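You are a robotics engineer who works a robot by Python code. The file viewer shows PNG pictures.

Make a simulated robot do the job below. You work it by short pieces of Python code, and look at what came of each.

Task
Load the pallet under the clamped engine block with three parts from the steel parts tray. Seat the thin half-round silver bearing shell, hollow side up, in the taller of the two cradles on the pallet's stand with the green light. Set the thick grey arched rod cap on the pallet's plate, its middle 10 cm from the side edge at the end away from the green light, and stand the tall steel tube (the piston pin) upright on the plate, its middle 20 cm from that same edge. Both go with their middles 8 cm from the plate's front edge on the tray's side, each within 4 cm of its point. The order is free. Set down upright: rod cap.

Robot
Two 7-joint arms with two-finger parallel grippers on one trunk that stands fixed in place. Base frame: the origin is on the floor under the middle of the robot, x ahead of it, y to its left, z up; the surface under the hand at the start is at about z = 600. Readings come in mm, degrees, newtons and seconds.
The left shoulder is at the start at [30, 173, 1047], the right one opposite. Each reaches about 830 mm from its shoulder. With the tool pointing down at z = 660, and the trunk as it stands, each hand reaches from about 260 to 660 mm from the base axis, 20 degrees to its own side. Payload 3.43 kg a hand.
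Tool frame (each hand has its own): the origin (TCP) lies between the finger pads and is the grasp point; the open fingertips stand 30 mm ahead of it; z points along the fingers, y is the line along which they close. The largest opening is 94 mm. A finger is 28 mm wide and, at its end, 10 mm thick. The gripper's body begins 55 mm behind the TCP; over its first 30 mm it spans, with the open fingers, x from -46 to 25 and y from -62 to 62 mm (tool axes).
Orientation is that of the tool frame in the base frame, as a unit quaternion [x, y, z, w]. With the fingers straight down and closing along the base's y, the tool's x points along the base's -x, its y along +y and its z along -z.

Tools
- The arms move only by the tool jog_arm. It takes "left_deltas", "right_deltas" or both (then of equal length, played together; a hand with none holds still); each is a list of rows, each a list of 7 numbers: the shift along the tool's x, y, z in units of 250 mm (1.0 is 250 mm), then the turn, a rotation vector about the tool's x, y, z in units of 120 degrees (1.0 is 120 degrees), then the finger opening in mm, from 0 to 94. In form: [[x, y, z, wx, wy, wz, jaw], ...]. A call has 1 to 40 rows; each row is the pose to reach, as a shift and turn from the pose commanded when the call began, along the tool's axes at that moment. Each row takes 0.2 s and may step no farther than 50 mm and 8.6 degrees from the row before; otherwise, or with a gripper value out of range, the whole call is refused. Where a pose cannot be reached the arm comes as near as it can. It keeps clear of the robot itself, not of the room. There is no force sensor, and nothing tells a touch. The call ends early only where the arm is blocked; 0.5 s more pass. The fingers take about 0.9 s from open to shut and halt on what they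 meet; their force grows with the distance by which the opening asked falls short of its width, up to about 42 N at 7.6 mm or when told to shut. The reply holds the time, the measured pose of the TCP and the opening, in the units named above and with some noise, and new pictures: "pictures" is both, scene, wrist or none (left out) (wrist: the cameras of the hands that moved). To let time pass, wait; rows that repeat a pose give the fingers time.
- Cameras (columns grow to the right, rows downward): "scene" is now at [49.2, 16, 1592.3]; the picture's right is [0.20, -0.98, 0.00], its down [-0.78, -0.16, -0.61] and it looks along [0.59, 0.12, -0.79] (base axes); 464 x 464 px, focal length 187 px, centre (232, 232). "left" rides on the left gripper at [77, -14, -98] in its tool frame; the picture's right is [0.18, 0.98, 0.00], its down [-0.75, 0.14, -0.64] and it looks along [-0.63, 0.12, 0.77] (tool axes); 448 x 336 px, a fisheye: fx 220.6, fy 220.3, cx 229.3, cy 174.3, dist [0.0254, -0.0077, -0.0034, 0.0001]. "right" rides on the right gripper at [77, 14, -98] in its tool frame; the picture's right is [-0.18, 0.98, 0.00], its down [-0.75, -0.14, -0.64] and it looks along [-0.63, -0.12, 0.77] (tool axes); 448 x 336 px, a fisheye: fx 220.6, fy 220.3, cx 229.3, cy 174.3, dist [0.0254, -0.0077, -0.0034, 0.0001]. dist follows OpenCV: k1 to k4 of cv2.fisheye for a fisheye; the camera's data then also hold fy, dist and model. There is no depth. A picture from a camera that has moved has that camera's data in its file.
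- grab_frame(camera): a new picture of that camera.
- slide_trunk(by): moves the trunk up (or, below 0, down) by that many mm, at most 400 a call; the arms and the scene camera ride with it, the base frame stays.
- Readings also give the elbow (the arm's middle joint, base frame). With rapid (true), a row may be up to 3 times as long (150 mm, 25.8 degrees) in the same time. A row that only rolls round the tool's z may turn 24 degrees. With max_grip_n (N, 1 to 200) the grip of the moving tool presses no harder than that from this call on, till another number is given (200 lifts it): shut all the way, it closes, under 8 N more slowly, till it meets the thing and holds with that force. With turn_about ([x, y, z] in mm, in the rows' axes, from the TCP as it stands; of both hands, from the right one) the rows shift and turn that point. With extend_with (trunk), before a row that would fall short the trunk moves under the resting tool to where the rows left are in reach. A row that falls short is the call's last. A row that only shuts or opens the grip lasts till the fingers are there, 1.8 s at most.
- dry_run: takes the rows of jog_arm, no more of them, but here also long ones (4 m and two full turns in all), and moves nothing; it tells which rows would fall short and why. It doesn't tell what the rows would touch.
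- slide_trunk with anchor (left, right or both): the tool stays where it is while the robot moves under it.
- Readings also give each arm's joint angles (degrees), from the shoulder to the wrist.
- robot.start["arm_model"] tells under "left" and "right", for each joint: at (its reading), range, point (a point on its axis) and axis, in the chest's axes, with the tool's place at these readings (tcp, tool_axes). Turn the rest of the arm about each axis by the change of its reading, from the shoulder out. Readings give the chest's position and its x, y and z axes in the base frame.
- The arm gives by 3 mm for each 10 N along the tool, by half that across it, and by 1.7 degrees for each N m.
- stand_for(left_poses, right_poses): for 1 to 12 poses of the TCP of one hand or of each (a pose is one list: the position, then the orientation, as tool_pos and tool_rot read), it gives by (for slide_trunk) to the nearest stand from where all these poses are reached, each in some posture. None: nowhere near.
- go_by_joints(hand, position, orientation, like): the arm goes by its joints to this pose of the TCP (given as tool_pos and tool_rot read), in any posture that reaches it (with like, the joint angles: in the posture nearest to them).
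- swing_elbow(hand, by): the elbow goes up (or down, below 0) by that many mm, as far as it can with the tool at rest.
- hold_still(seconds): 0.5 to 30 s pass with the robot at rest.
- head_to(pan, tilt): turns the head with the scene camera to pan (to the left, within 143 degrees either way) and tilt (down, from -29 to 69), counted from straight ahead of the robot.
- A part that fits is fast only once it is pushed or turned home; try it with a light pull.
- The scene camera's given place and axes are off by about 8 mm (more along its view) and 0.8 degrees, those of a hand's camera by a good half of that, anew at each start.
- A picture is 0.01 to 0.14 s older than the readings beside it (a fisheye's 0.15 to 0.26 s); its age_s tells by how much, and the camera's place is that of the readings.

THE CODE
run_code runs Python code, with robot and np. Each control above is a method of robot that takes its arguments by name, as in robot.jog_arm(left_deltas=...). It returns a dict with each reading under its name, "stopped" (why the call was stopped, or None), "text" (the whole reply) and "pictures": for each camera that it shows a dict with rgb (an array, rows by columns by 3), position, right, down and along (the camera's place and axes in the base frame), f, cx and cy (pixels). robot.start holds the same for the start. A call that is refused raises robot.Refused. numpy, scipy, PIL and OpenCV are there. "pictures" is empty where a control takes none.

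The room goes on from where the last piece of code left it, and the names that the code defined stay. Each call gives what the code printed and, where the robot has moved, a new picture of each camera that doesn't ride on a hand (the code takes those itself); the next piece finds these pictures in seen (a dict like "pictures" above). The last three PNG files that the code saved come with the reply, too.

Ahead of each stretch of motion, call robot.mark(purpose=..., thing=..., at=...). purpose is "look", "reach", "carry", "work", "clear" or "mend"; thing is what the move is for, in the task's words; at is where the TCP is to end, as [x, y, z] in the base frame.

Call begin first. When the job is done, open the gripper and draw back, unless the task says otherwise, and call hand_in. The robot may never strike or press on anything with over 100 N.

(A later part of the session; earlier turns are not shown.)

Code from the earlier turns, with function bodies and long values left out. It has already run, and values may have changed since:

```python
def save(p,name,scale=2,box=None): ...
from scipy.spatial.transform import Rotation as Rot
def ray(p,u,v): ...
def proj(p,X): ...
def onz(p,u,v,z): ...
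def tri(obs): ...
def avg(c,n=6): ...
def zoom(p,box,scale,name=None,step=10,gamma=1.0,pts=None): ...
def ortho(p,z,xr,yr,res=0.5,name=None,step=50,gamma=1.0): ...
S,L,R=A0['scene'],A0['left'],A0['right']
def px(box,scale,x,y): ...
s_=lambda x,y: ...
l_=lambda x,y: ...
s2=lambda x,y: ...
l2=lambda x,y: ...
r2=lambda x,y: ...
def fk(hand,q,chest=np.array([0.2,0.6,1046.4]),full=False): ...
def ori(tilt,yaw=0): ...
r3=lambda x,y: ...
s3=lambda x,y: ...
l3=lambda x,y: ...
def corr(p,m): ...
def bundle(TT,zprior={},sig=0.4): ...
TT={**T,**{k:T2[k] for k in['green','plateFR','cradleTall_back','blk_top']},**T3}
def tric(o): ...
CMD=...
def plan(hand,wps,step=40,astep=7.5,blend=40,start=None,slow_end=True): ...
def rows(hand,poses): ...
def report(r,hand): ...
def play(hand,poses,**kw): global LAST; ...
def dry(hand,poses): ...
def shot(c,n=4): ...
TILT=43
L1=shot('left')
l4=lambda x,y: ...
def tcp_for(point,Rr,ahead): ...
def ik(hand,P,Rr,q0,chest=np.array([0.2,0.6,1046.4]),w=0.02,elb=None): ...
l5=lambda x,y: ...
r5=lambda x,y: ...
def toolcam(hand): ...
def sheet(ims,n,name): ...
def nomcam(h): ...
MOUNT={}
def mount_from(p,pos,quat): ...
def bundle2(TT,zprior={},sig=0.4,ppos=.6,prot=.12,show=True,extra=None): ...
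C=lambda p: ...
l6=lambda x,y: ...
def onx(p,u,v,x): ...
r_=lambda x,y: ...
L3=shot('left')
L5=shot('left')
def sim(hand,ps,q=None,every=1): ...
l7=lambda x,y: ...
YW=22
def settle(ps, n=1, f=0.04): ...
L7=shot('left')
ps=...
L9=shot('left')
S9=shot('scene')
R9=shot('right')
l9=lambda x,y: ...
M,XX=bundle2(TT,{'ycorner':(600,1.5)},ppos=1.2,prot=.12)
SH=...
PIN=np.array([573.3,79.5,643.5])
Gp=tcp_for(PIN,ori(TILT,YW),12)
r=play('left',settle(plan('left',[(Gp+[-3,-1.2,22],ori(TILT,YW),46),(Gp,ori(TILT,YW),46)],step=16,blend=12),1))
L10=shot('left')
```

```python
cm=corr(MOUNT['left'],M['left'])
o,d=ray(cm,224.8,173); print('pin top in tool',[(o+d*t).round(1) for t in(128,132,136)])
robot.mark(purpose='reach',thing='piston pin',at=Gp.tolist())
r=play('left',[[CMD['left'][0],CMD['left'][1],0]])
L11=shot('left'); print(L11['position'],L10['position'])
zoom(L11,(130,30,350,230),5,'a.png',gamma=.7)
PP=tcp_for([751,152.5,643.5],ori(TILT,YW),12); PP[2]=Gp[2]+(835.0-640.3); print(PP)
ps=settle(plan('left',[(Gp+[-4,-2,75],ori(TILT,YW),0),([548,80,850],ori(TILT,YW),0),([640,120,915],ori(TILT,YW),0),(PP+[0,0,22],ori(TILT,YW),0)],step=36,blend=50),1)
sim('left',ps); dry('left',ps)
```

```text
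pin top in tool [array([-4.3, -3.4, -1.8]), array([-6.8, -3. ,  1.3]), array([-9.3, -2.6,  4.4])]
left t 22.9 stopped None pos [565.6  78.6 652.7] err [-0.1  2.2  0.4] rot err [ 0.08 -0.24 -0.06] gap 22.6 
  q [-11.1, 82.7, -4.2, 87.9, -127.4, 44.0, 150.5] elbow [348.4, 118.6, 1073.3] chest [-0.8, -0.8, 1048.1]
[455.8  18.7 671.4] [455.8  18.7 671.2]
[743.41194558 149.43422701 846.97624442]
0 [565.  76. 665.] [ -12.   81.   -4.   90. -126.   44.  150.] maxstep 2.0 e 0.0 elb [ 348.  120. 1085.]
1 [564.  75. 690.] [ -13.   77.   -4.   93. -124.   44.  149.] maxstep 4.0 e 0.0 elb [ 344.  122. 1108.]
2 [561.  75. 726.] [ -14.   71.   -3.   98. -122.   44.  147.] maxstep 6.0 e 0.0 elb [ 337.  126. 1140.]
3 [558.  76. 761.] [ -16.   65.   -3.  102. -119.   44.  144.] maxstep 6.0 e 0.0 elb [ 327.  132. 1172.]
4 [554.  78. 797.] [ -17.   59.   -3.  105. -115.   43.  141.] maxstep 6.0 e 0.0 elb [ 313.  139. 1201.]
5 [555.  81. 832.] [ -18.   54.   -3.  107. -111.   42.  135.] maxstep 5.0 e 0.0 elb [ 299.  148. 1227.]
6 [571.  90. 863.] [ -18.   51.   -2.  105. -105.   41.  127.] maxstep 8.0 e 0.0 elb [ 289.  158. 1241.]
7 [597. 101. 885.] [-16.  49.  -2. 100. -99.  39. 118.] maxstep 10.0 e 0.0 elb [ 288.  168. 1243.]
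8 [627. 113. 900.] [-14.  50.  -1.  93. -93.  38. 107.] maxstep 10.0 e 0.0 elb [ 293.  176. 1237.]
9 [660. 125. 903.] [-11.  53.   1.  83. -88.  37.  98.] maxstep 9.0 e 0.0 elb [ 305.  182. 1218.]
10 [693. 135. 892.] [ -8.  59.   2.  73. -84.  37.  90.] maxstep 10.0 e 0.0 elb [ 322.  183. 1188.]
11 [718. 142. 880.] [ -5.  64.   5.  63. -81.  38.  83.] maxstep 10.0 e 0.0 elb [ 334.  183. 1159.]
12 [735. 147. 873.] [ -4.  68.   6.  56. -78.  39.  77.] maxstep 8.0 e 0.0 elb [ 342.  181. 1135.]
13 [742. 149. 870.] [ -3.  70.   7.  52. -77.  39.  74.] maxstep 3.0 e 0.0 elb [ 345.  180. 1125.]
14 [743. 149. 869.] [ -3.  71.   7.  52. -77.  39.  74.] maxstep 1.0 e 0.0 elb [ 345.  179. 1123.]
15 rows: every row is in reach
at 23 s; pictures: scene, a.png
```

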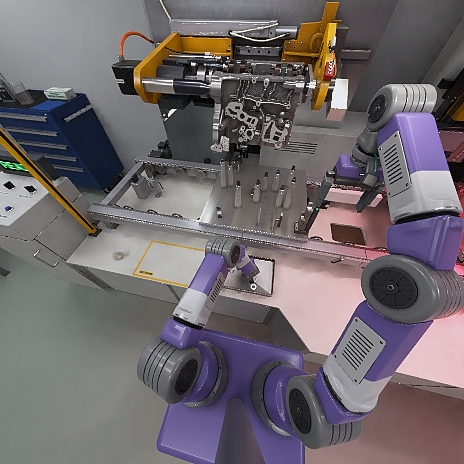

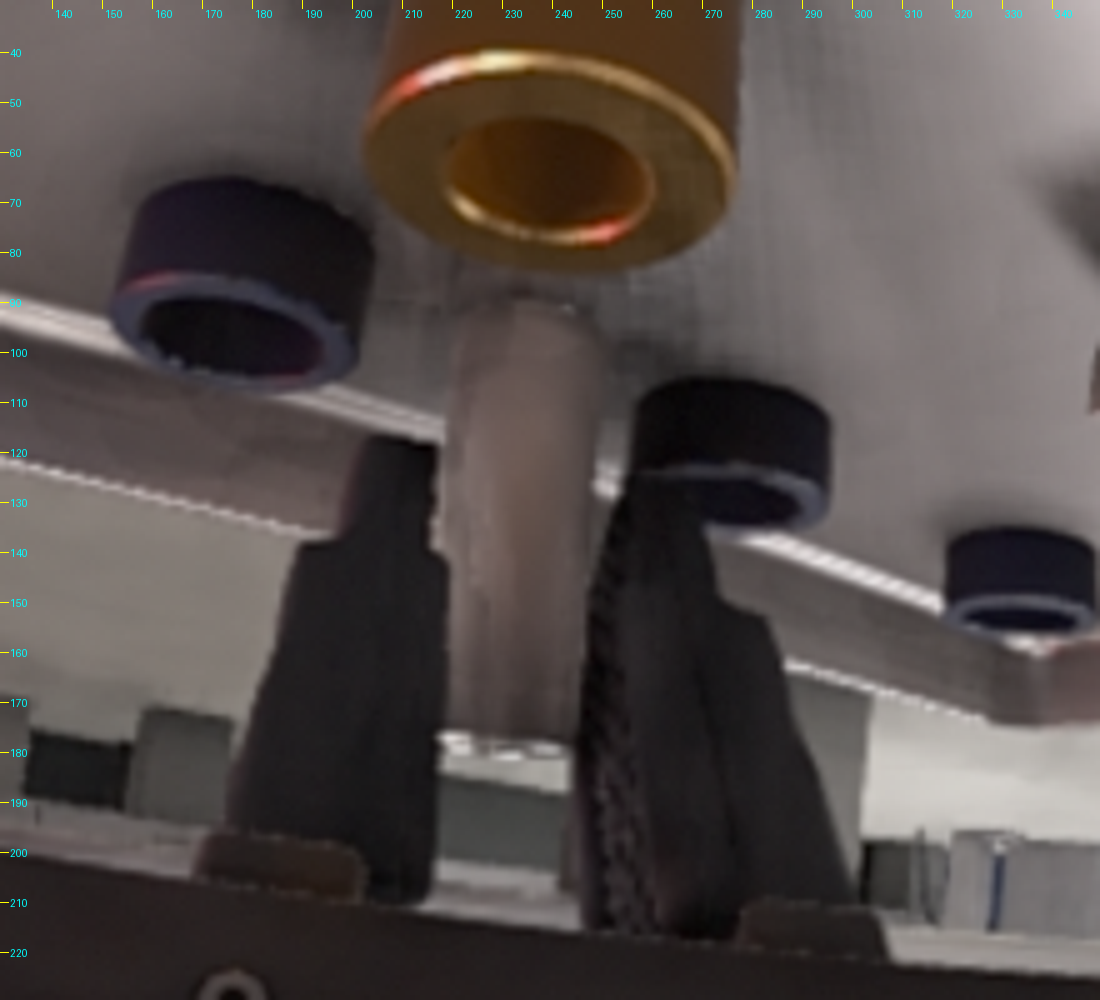

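```python
robot.mark(purpose='carry',thing='piston pin',at=PP.tolist())
r=play('left',[list(CMD['left'])]+ps+[ps[-1]])
L12=shot('left'); print(L12['position'])
zoom(L12,(0,0,448,336),2.7,'a.png',step=20,gamma=.8)
sheet([zoom(L10,(180,70,290,200),5,gamma=.7),zoom(L12,(180,70,290,200),5,gamma=.7)],2,'b.png')
```

```text
left t 26.4 stopped None pos [744.9 149.  870.6] err [ 1.5 -0.4  1.6] rot err [-0.11 -0.17 -0.24] gap 22.6 
  q [-4.7, 70.4, 3.4, 51.3, -73.2, 37.6, 72.6] elbow [346.7, 174.7, 1125.2] chest [-0.6, -0.8, 1047.5]
[634.8  90.4 889.8]
at 26 s; pictures: scene, a.png, b.png
```

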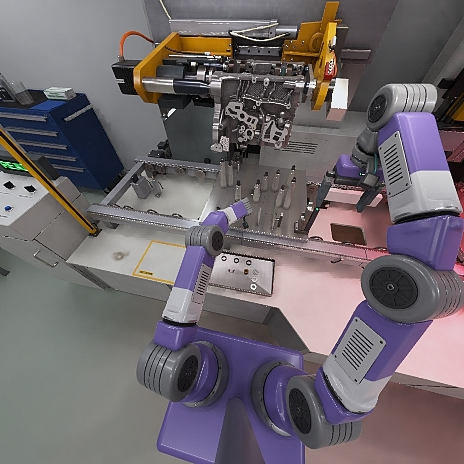

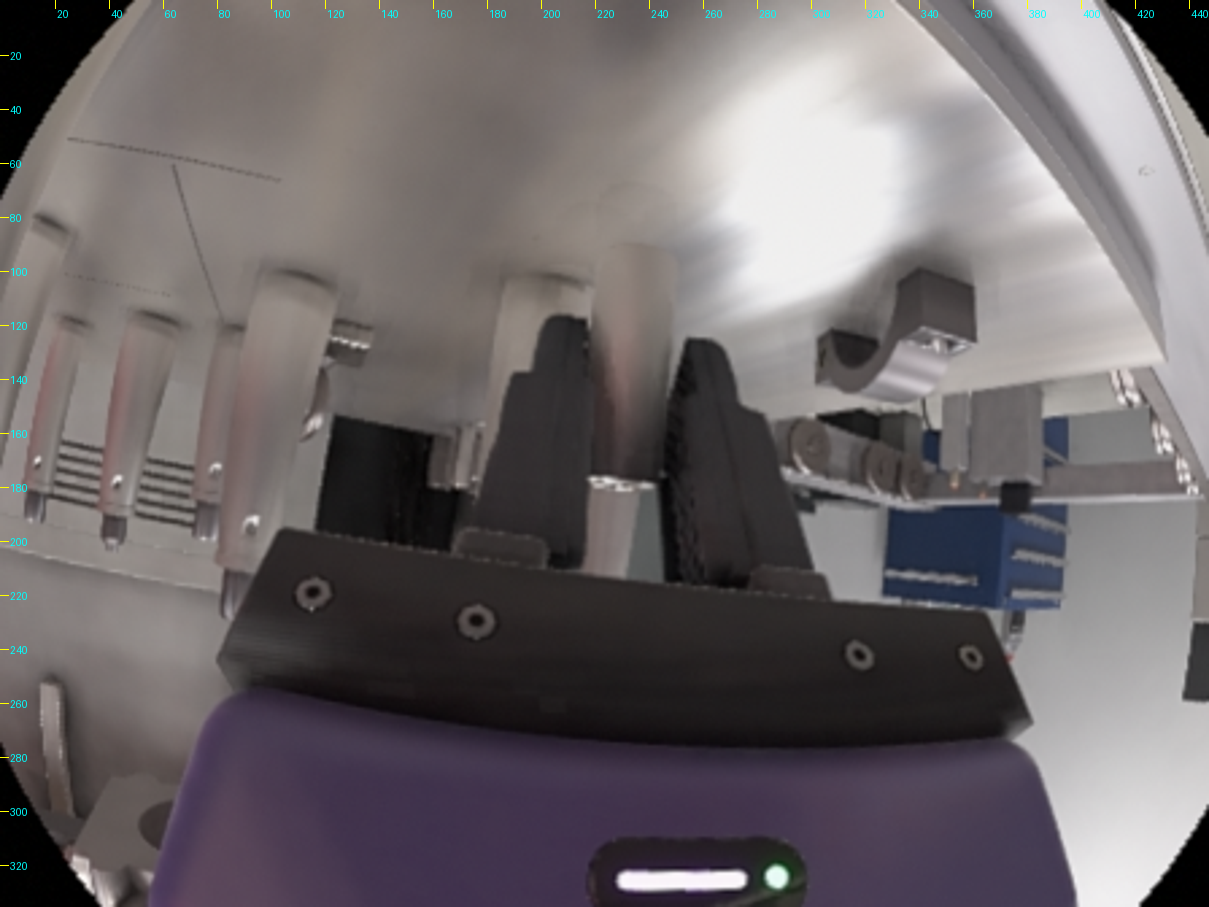

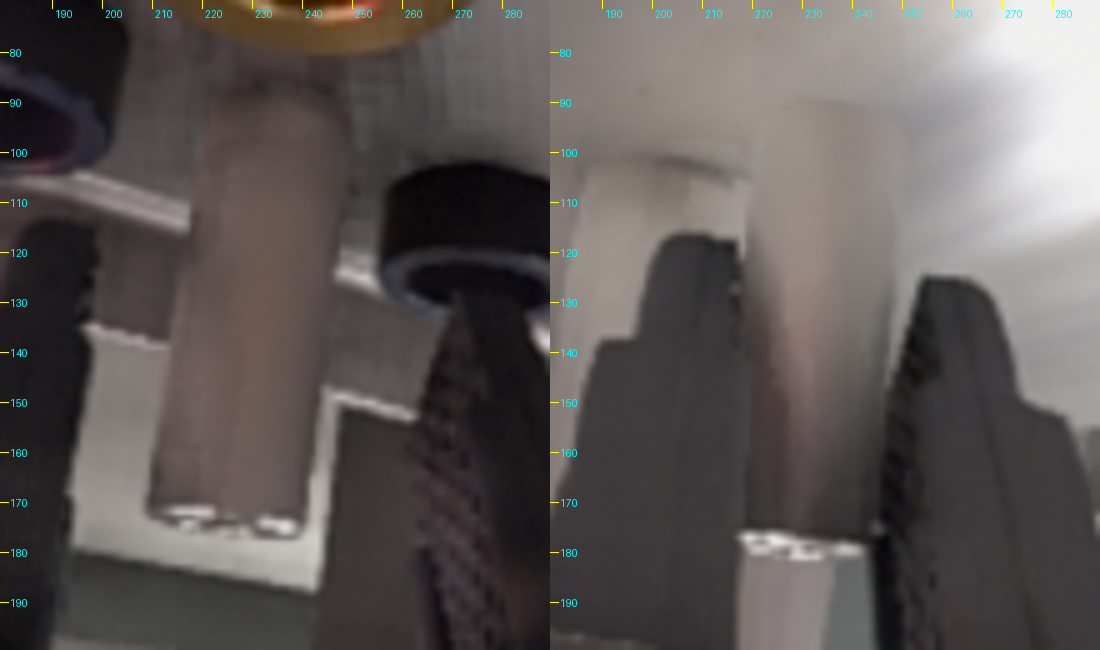

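```python
hd=np.array([np.cos(np.radians(YW)),np.sin(np.radians(YW)),0])
Rl=Rot.from_rotvec(hd*np.radians(2.3))*ori(TILT,YW)
PP2=PP+[-0.8,0,0]; PP2[2]=845.6
robot.mark(purpose='carry',thing='piston pin',at=PP2.tolist())
r=play('left',settle(plan('left',[(PP2+[0,0,9],Rl,0),(PP2,Rl,0)],step=11,blend=5),2))
L13=shot('left'); print(L13['position'])
zoom(L13,(150,50,400,220),4.8,'a.png',gamma=.9)
```

```text
left t 27.9 stopped None pos [743.6 149.4 848.4] err [ 1.  -0.   2.8] rot err [-0.07 -0.08 -0.2 ] gap 22.6 
  q [-5.1, 73.5, 1.9, 49.4, -73.9, 38.0, 73.0] elbow [351.0, 169.0, 1112.8] chest [-1.0, -0.8, 1047.5]
[634.3  89.9 867.2]
at 28 s; pictures: scene, a.png
```

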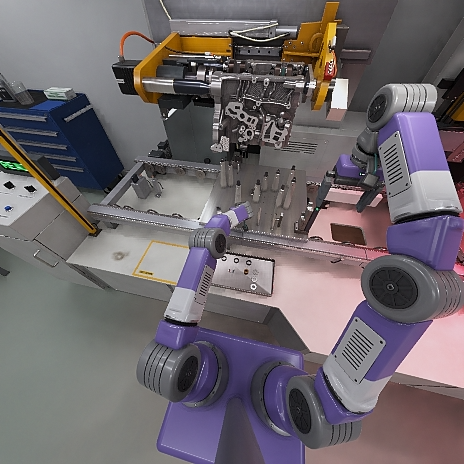

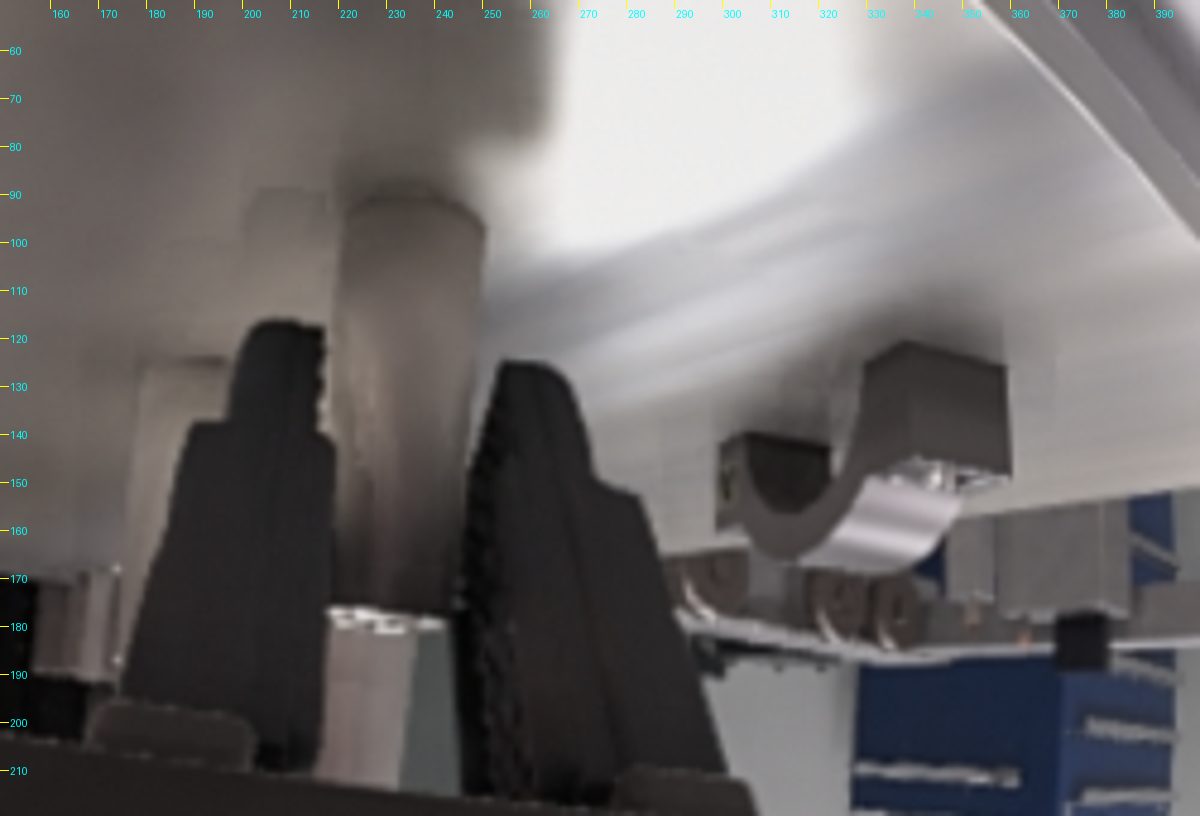

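```python
PP3=PP2+[0,0,-1.0]
robot.mark(purpose='clear',thing='piston pin',at=(PP3+[-40,-16,60]).tolist())
r=play('left',[[PP3,Rl,0],[PP3,Rl,50]])
L14=shot('left'); print(L14['position'])
zoom(L14,(150,50,400,220),4.8,'a.png',gamma=.9)
c=C(L13)
a=onz(c,*px((150,50),4.8,908,342),798.5); b=onz(c,*px((150,50),4.8,1005,366),798.5); d=onz(c,*px((150,50),4.8,720,443),798.5)
print('cap corners',a.round(1),b.round(1),d.round(1),'centre',((b+d)/2).round(1))
```

```text
left t 29.0 stopped None pos [741.6 149.5 845.4] err [-1.   0.1  0.8] rot err [ 0.02  0.04 -0.15] gap 49.5 
  q [-5.1, 73.4, 1.4, 50.1, -74.3, 37.5, 73.8] elbow [351.0, 169.0, 1112.8] chest [-0.8, -0.8, 1047.5]
[631.7  89.9 863.6]
cap corners [726.9 236.1 798.5] [718.5 255.9 798.5] [794.5 261.7 798.5] centre [756.5 258.8 798.5]
at 29 s; pictures: scene, a.png
```

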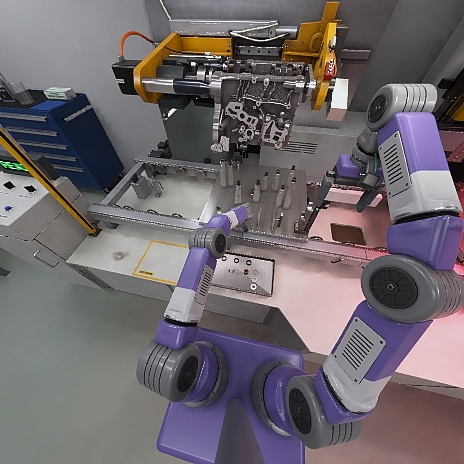

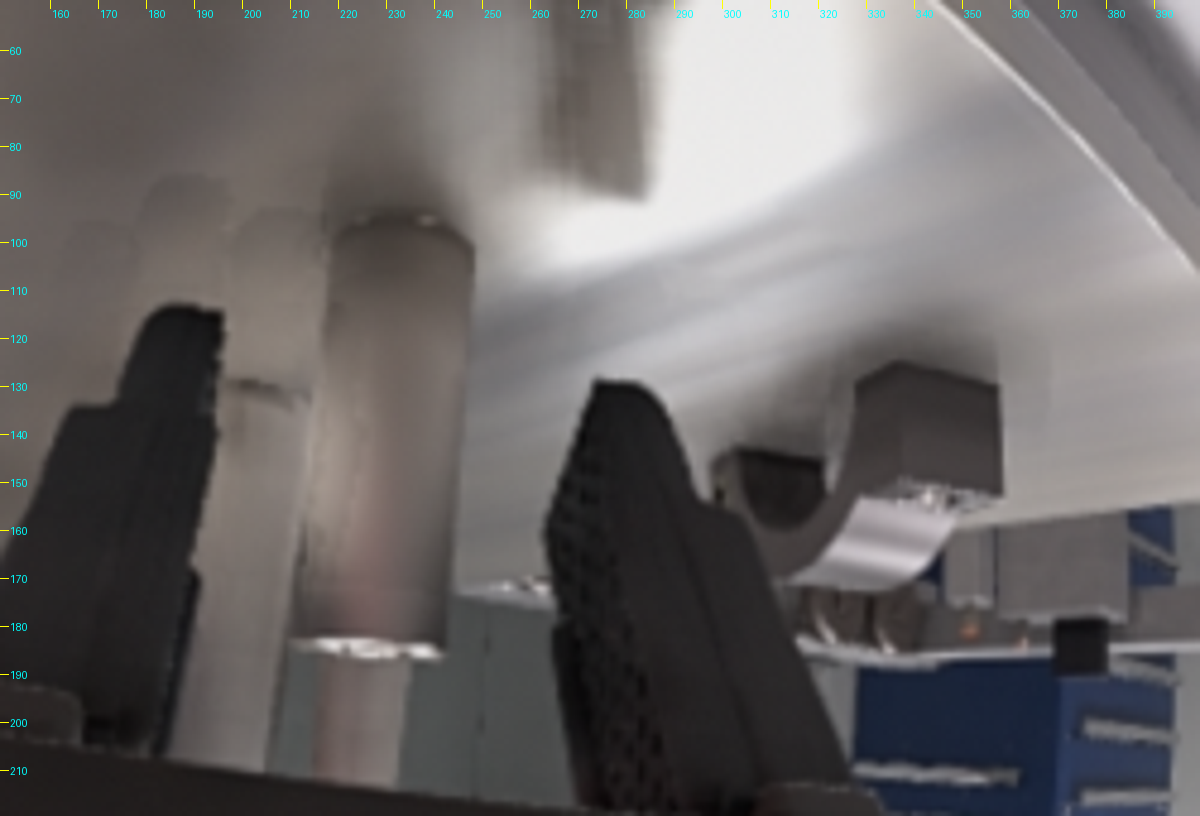

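```python
REST=np.array([520,240,1010.])
ps=settle(plan('left',[(PP3-hd*45+[0,0,55],ori(TILT,YW),50),([620,150,950],ori(38,15),70),(REST,ori(25,-8),94)],step=36,blend=40),1)
sim('left',ps); dry('left',ps)
```

```text
0 [736. 147. 853.] [ -6.  71.   1.  53. -75.  37.  76.] maxstep 3.0 e 0.0 elb [ 345.  167. 1124.]
1 [723. 141. 871.] [ -8.  66.  -0.  61. -76.  37.  80.] maxstep 7.0 e 0.0 elb [ 337.  169. 1151.]
2 [701. 137. 895.] [ -9.  60.  -1.  70. -78.  36.  84.] maxstep 9.0 e 0.0 elb [ 323.  175. 1185.]
3 [676. 138. 915.] [-10.  53.  -1.  78. -79.  35.  85.] maxstep 9.0 e 0.0 elb [ 306.  186. 1217.]
4 [649. 144. 932.] [ -9.  47.   0.  86. -78.  33.  84.] maxstep 8.0 e 0.0 elb [ 287.  202. 1243.]
5 [623. 153. 948.] [ -7.  41.   2.  93. -76.  32.  79.] maxstep 7.0 e 0.0 elb [ 265.  221. 1265.]
6 [599. 169. 963.] [ -3.  35.   5.  98. -71.  31.  68.] maxstep 10.0 e 0.0 elb [ 243.  245. 1281.]
7 [577. 189. 976.] [  4.  30.  11. 101. -63.  31.  54.] maxstep 15.0 e 0.0 elb [ 221.  270. 1291.]
8 [555. 208. 989.] [ 12.  25.  17. 103. -54.  33.  38.] maxstep 16.0 e 0.0 elb [ 198.  291. 1298.]
9 [538. 224. 999.] [ 18.  22.  22. 104. -46.  35.  25.] maxstep 13.0 e 0.0 elb [ 180.  305. 1303.]
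10 [ 525.  235. 1007.] [ 22.  20.  24. 104. -41.  37.  17.] maxstep 9.0 e 0.0 elb [ 168.  312. 1306.]
11 [ 521.  239. 1010.] [ 24.  20.  25. 104. -39.  38.  13.] maxstep 3.0 e 0.0 elb [ 164.  314. 1307.]
12 [ 520.  240. 1010.] [ 24.  20.  26. 104. -39.  38.  13.] maxstep 1.0 e 0.0 elb [ 163.  314. 1307.]
13 rows: every row is in reach
at 29 s; pictures: scene
```

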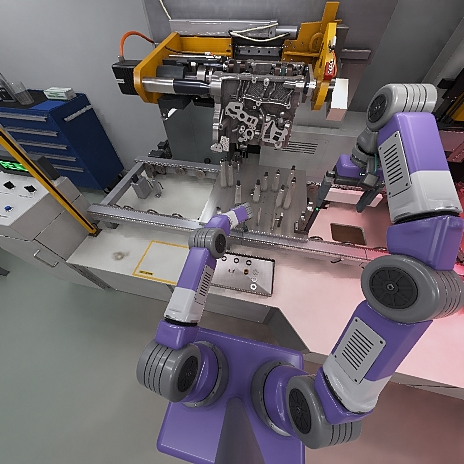

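```python
robot.mark(purpose='clear',thing='piston pin',at=REST.tolist())
r=play('left',ps+[ps[-1]])
L15=shot('left',6); R15=shot('right',6); S15=shot('scene')
zoom(L15,(0,0,448,336),2.7,'a.png',step=20,gamma=.8)
u,v=proj(C(L15),[735,-205,930]); u=int(u);v=int(v)
sheet([zoom(L15,(max(u-35,0),v-40,max(u-35,0)+70,v+40),8,gamma=.8,step=5),zoom(L,(40,135,110,215),8,gamma=.8,step=5)],2,'b.png')
```

```text
left t 32.0 stopped None pos [ 520.3  240.8 1014.5] err [0.3 0.8 4.5] rot err [ 0.07 -0.01  0.26] gap 92.6 
  q [23.0, 19.3, 24.4, 103.9, -37.9, 37.8, 12.5] elbow [158.4, 310.3, 1310.0] chest [-0.0, -0.1, 1047.3]
at 32 s; pictures: scene, a.png, b.png
```

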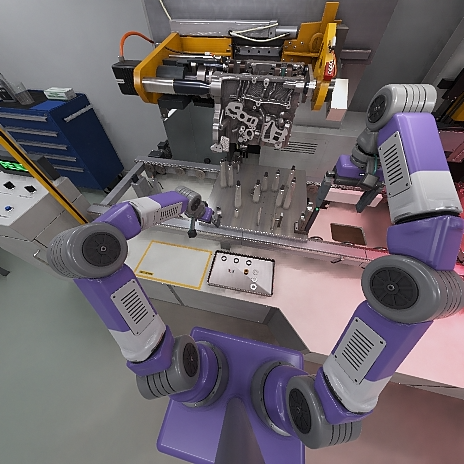

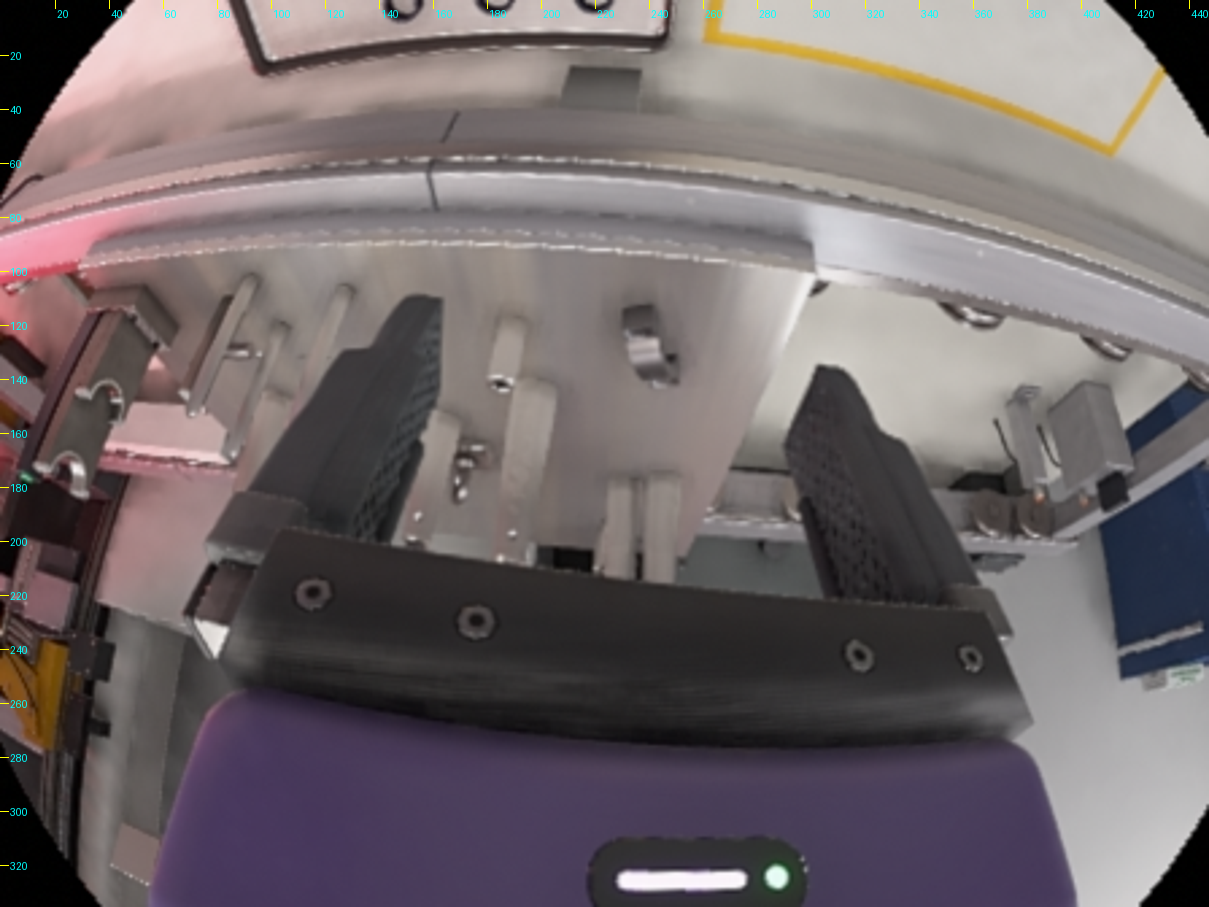

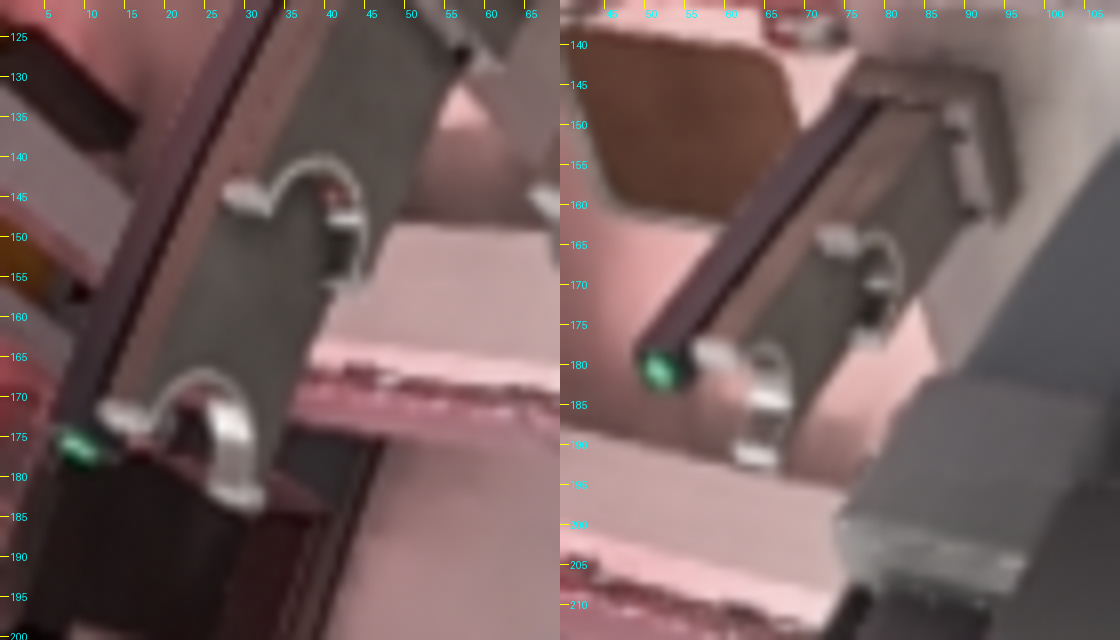

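```python
for nm,o in {'front':[(L,58.5,178.5),(L15,14.3,172.2),(R,236.5,171.7)],'back':[(L,64,191.5),(L15,29,182.5),(R,240,187)],'green':[(L,52,181),(L15,9.3,176.2),(R,226.9,177.2)],
 'lowfront':[(L,74.3,164.8),(L15,30,144.8),(R,241.7,153.5)],'lowback':[(L,78,176.5),(L15,42.5,156),(R,244,169)]}.items():
    X,e=tric(o); print(nm,X.round(1),e)
LOOK=np.array([672,-203,1055.])
ps=settle(plan('right',[([600,-195,1130],ori(20),94),(LOOK,ori(33),94)],step=38,blend=50),2)
q=sim('right',ps,every=2); dry('right',ps)
ps2=plan('right',[([560,-130,1000],ori(35,25),80),([505,40,800],ori(TILT,80),40),([504,105,690],ori(TILT,90),34),([504,120,636],ori(TILT,90),34)],start=ps[-1],step=38,blend=50)
q=sim('right',ps2,q); dry('right',ps+ps2)
```

```text
front [ 705.1 -203.7  971.3] [array([0.5, 0.1]), array([-0.3,  0.4]), array([-0.4, -0.2])]
back [ 755.1 -202.2  971.9] [array([0.4, 0.1]), array([-0.4, -0. ]), array([-0.2,  0.1])]
green [ 711.2 -226.7  979.6] [array([ 0.2, -0.1]), array([-0. ,  0.2]), array([-0.1, -0. ])]
lowfront [ 705.1 -187.2  904.7] [array([ 0.3, -0.5]), array([-0.3,  0.2]), array([-0. ,  0.5])]
lowback [ 754.6 -188.3  904.3] [array([0.3, 0.3]), array([-0.3, -0. ]), array([-0.2, -0.1])]
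0 [ 470. -181. 1255.] [-14.  28.   7.  45. -24. 111.  12.] maxstep 3.0 e 0.0 elb [ 205. -221. 1315.]
2 [ 512. -186. 1215.] [-11.  28.   7.  52. -25.  97.  11.] maxstep 8.0 e 0.0 elb [ 209. -229. 1311.]
4 [ 561. -191. 1167.] [ -8.  30.   6.  58. -26.  82.  11.] maxstep 8.0 e 0.0 elb [ 221. -235. 1302.]
6 [ 610. -196. 1119.] [ -5.  34.   5.  62. -27.  66.  12.] maxstep 8.0 e 0.0 elb [ 238. -239. 1287.]
8 [ 653. -201. 1075.] [ -2.  38.   4.  65. -30.  52.  13.] maxstep 7.0 e 0.0 elb [ 255. -241. 1270.]
10 [ 671. -203. 1056.] [ -2.  40.   4.  65. -31.  45.  14.] maxstep 2.0 e 0.0 elb [ 264. -241. 1260.]
12 [ 672. -203. 1055.] [ -2.  40.   4.  65. -31.  45.  14.] maxstep 0.0 e 0.0 elb [ 265. -241. 1260.]
13 rows: every row is in reach
0 [ 662. -197. 1050.] [ -1.  38.   4.  70. -31.  43.  13.] maxstep 5.0 e 0.0 elb [ 257. -245. 1267.]
1 [ 643. -184. 1041.] [ -0.  35.   6.  78. -31.  38.  11.] maxstep 8.0 e 0.0 elb [ 243. -253. 1278.]
2 [ 615. -166. 1027.] [  1.  31.   8.  88. -31.  32.   8.] maxstep 10.0 e 0.0 elb [ 226. -261. 1289.]
3 [ 587. -147. 1012.] [  4.  28.  11.  96. -31.  27.   4.] maxstep 8.0 e 0.0 elb [ 213. -269. 1296.]
4 [ 565. -126.  993.] [  7.  28.  15. 102. -31.  22.  -2.] maxstep 6.0 e 0.0 elb [ 210. -277. 1295.]
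5 [ 552. -104.  970.] [ 11.  30.  19. 106. -31.  18.  -8.] maxstep 6.0 e 0.0 elb [ 218. -285. 1286.]
6 [545. -83. 944.] [ 14.  34.  24. 107. -32.  16. -14.] maxstep 6.0 e 0.0 elb [ 234. -294. 1268.]
7 [538. -61. 919.] [ 18.  39.  28. 107. -33.  14. -20.] maxstep 6.0 e 0.0 elb [ 251. -302. 1245.]
8 [531. -39. 893.] [ 20.  45.  31. 107. -36.  14. -26.] maxstep 6.0 e 0.0 elb [ 269. -309. 1219.]
9 [523. -17. 867.] [ 22.  51.  35. 105. -38.  15. -32.] maxstep 6.0 e 0.0 elb [ 286. -313. 1188.]
10 [516.   5. 841.] [ 24.  57.  37. 102. -40.  17. -38.] maxstep 7.0 e 0.0 elb [ 302. -313. 1154.]
11 [510.  27. 814.] [ 24.  64.  40.  99. -42.  20. -45.] maxstep 7.0 e 0.0 elb [ 316. -309. 1118.]
12 [506.  48. 785.] [ 24.  71.  41.  94. -43.  22. -50.] maxstep 7.0 e 0.0 elb [ 327. -298. 1084.]
13 [505.  67. 754.] [ 22.  78.  41.  89. -45.  24. -55.] maxstep 6.0 e 0.0 elb [ 336. -282. 1052.]
14 [504.  85. 723.] [ 21.  84.  41.  83. -45.  26. -59.] maxstep 6.0 e 0.0 elb [ 341. -263. 1020.]
15 [504. 102. 691.] [ 20.  91.  42.  76. -46.  28. -63.] maxstep 7.0 e 0.0 elb [ 342. -243.  989.]
16 [504. 112. 664.] [ 19.  96.  42.  71. -46.  30. -67.] maxstep 6.0 e 0.0 elb [ 339. -227.  965.]
17 [504. 118. 645.] [ 18.  99.  43.  67. -46.  30. -69.] maxstep 4.0 e 0.0 elb [ 336. -217.  949.]
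18 [504. 120. 636.] [ 18. 101.  43.  65. -46.  30. -70.] maxstep 2.0 e 0.0 elb [ 334. -212.  941.]
32 rows: every row is in reach
at 32 s; pictures: scene
```

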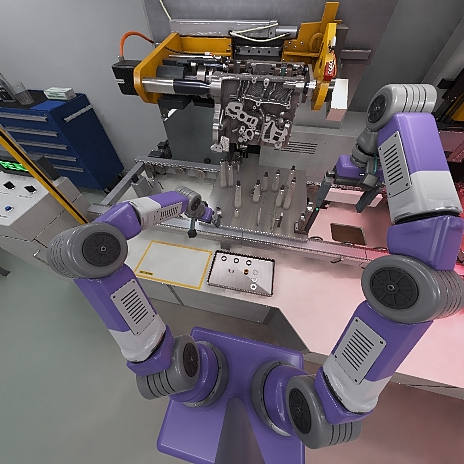

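```python
robot.mark(purpose='look',thing='taller cradle',at=LOOK.tolist())
r=play('right',ps)
RA=shot('right',8); LA=shot('left',6)
print(mount_from(RA,r['right_tool_pos'],r['right_tool_rot'])['position'])
zoom(RA,(0,0,448,336),2.5,'a.png',step=20,gamma=.9)
u,v=proj(C(RA),[728,-205,950]); u=int(u);v=int(v)
zoom(RA,(u-50,v-55,u+50,v+50),10,'b.png',gamma=.9,step=5)
```

```text
right t 34.7 stopped None pos [ 671.  -203.8 1054.4] err [-1.  -0.8 -0.6] rot err [ 0.17  0.12 -0.19] gap 94.1 
  q [-2.0, 40.0, 2.8, 65.5, -29.8, 44.8, 13.6] elbow [264.6, -243.9, 1262.5] chest [-0.1, -0.1, 1047.3]
[ 76.63790703  14.63944137 -97.60009202]
at 35 s; pictures: scene, a.png, b.png
```

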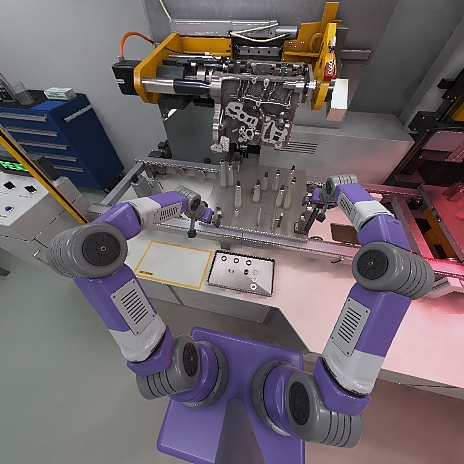

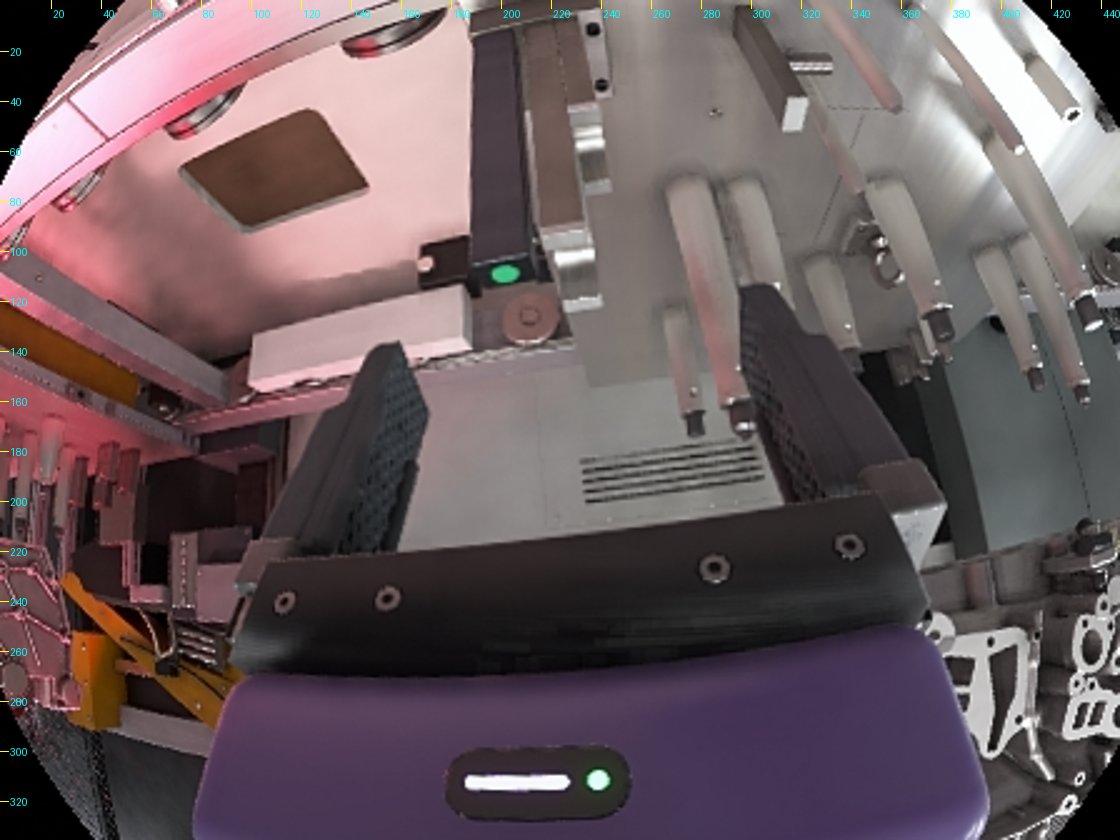

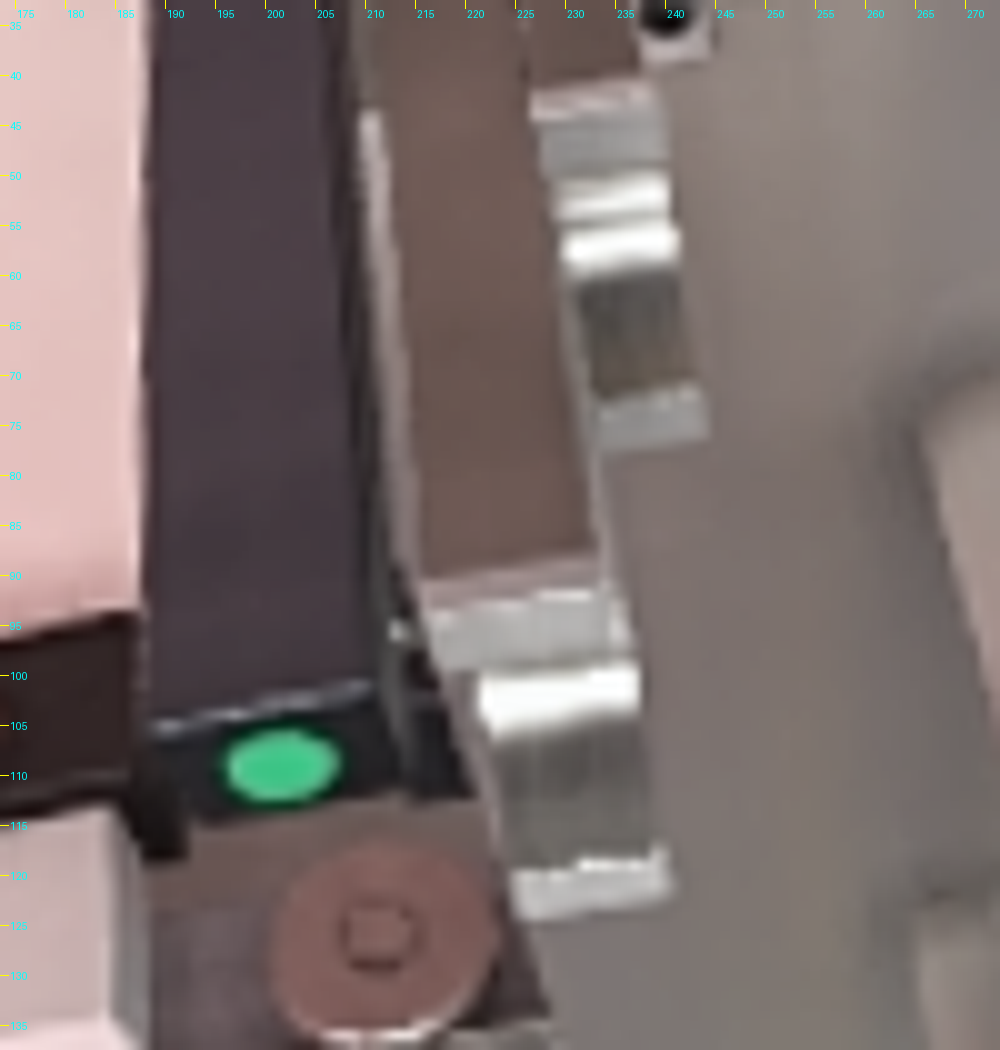

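```python
TT['green']=[s2(976,551),(L,52,181),(L15,9.3,176.2),(R,226.9,177.2),(RA,201.8,109)]
TT['earF']=[(L,58.5,178.5),(L15,14.3,172.2),(R,236.5,171.7),(RA,226.5,95.8)]
TT['earB']=[(L,64,191.5),(L15,29,182.5),(R,240,187),(RA,232.7,121.3)]
TT['lowB']=[(L,78,176.5),(L15,42.5,156),(R,244,169),(RA,238.5,74.4)]
TT.pop('cradleTall_back',None)
TT['blk_top']=[s2(694,596),r2(650,472),(RA,*px((0,0),2.5,794,114))]
TT['plateFL'].append((L15,*px((0,0),2.7,817,274)))
TT['pinPlaced']=[(L15,*px((0,0),2.7,501,383)),(RA,*px((0,0),2.5,1072,114))]
sheet([zoom(RA,(135,125,185,175),10,gamma=.7,step=5),zoom(RA,(280,100,330,150),10,gamma=.7,step=5)],2,'a.png')
M,XX=bundle2(TT,{'ycorner':(600,1.5)},ppos=1.2,prot=.12)
c=C(RA); z=XX['earB'][2]
for nm,uvs in {'front ear':[(216,94),(235.2,91.3),(218,100),(236.8,98)],'back ear':[(224.7,119.8),(239.7,118),(225.7,124.7),(241,122.6)]}.items():
    print(nm,[onz(c,u,v,z).round(1).tolist() for u,v in uvs])
print('light',[onz(c,u,v,XX['green'][2]-1).round(1).tolist() for u,v in[(187.8,105.7),(210.8,101.3),(192,115),(214.7,112.3)]])
u,v=proj(C(LA),[728,-205,960]); u=int(u);v=int(v)
zoom(LA,(0,v-30,60,v+30),14,'b.png',gamma=.7,step=5)
```

```text
{'scene': array([-2.98,  0.76, -4.22, -0.17, -0.71, -0.33]), 'left': array([-2.33,  1.23, -1.03, -0.2 ,  0.33, -0.18]), 'right': array([-0.55,  0.26, -7.07, -0.35,  0.56, -0.28])} [-0.05  1.32 -0.12]
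[[-0.25  0.07 -0.12 -0.01 -0.03 -0.02]
 [ 0.92  0.53  0.1  -0.08  0.09  0.02]
 [ 0.05  0.48  0.22 -0.07  0.05 -0.04]
 [ 1.15  0.4   0.91 -0.01  0.04 -0.01]
 [-0.57 -0.95  0.04  0.03  0.05 -0.04]
 [ 0.6   0.97 -0.67 -0.01  0.03  0.01]
 [-0.48  0.33  0.22 -0.   -0.03 -0.02]
 [-0.25 -0.38 -0.85  0.02  0.02 -0.01]
 [-0.95 -0.2  -1.01  0.03 -0.09  0.04]
 [-0.32 -0.33  0.28  0.01 -0.01 -0.01]]
ring1 [572.7 190.1 614.3] [[0.2, -0.1], [-0.2, 0.3], [0.2, 0.2], [-0.2, -0.2], [0.3, 0.0], [0.1, 0.0]]
ring2 [573.5 115.6 615.1] [[-0.1, -0.0], [-0.4, 0.2], [0.3, 0.0], [0.1, -0.1]]
ring3 [576.1  41.4 614.5] [[0.2, -0.2], [-0.4, 0.2], [0.4, 0.5], [0.1, -0.2], [0.1, 0.1], [-0.0, -0.1]]
wash1 [439.1  -6.3 605.9] [[-0.2, 0.1], [0.1, -0.0], [0.1, 0.1], [-0.1, -0.0], [0.0, 0.0]]
wash2 [482.5  -4.2 605.3] [[0.0, 0.2], [0.3, -0.4], [-0.1, -0.1], [0.2, 0.1], [-0.2, 0.0]]
wash3 [527.7  -5.5 605.1] [[0.2, 0.4], [0.3, -0.1], [-0.2, -0.2], [0.2, 0.3], [-0.1, -0.0]]
brass [513.6  47.1 625.7] [[0.1, 0.0], [0.2, -0.2], [-0.1, 0.2], [0.0, 0.0], [-0.0, 0.0]]
pintop [573.5  79.4 657.5] [[0.2, 0.3], [-0.0, 0.1], [-0.3, -0.2], [0.0, -0.3], [-0.0, 0.3]]
ycorner [606.2 282.2 599.6] [[0.2, -0.4], [-0.0, 0.1], [0.1, -0.3]]
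green [ 712.  -227.   979.7] [[-0.0, 0.1], [-0.1, -0.3], [0.2, -0.2], [0.0, -0.2], [0.0, 0.3]]
plateFR [ 677.3 -242.   788.3] [[-0.4, 0.1], [-0.2, -0.6], [0.1, 0.6]]
blk_top [734.4 -84.9 888.3] [[-0.2, -0.1], [-0.2, 0.1], [0.1, -0.1]]
post_e_top [990.4 285.1 995.9] [[-0.0, 0.0], [0.0, 0.0]]
plateFL [670.9 353.7 798.7] [[0.1, -0.2], [0.0, -0.2], [-0.0, 0.1], [-0.0, -0.0], [-0.1, 0.1]]
postA [825.6 160.  798.8] [[-0.1, 0.4], [-0.0, 0.3], [-0.0, -0.0]]
postB [898.5  63.  797.3] [[-0.2, -0.6], [0.4, 0.2], [-0.2, -0.2]]
earF [ 706.  -202.6  973.5] [[0.3, 0.4], [-0.1, 1.0], [0.3, 0.2], [-0.3, -0.5]]
earB [ 756.8 -203.2  971.7] [[0.1, -0.0], [-0.1, -0.4], [-0.3, -0.0], [0.2, 0.2]]
lowB [ 755.8 -188.6  904.9] [[-0.0, 0.3], [-0.0, -0.1], [-0.1, -0.1], [0.0, -0.0]]
pinPlaced [750.1 152.9 853.3] [[-0.0, -0.0], [0.0, 0.0]]
front ear [[703.6, -211.4, 971.7], [704.5, -194.1, 971.7], [713.1, -211.4, 971.7], [714.9, -193.9, 971.7]]
back ear [[750.5, -211.3, 971.7], [751.7, -195.0, 971.7], [761.3, -211.9, 971.7], [762.0, -194.6, 971.7]]
light [[703.6, -237.9, 978.7], [703.8, -216.6, 978.7], [719.7, -238.8, 978.7], [722.4, -217.0, 978.7]]
at 35 s; pictures: a.png, b.png
```

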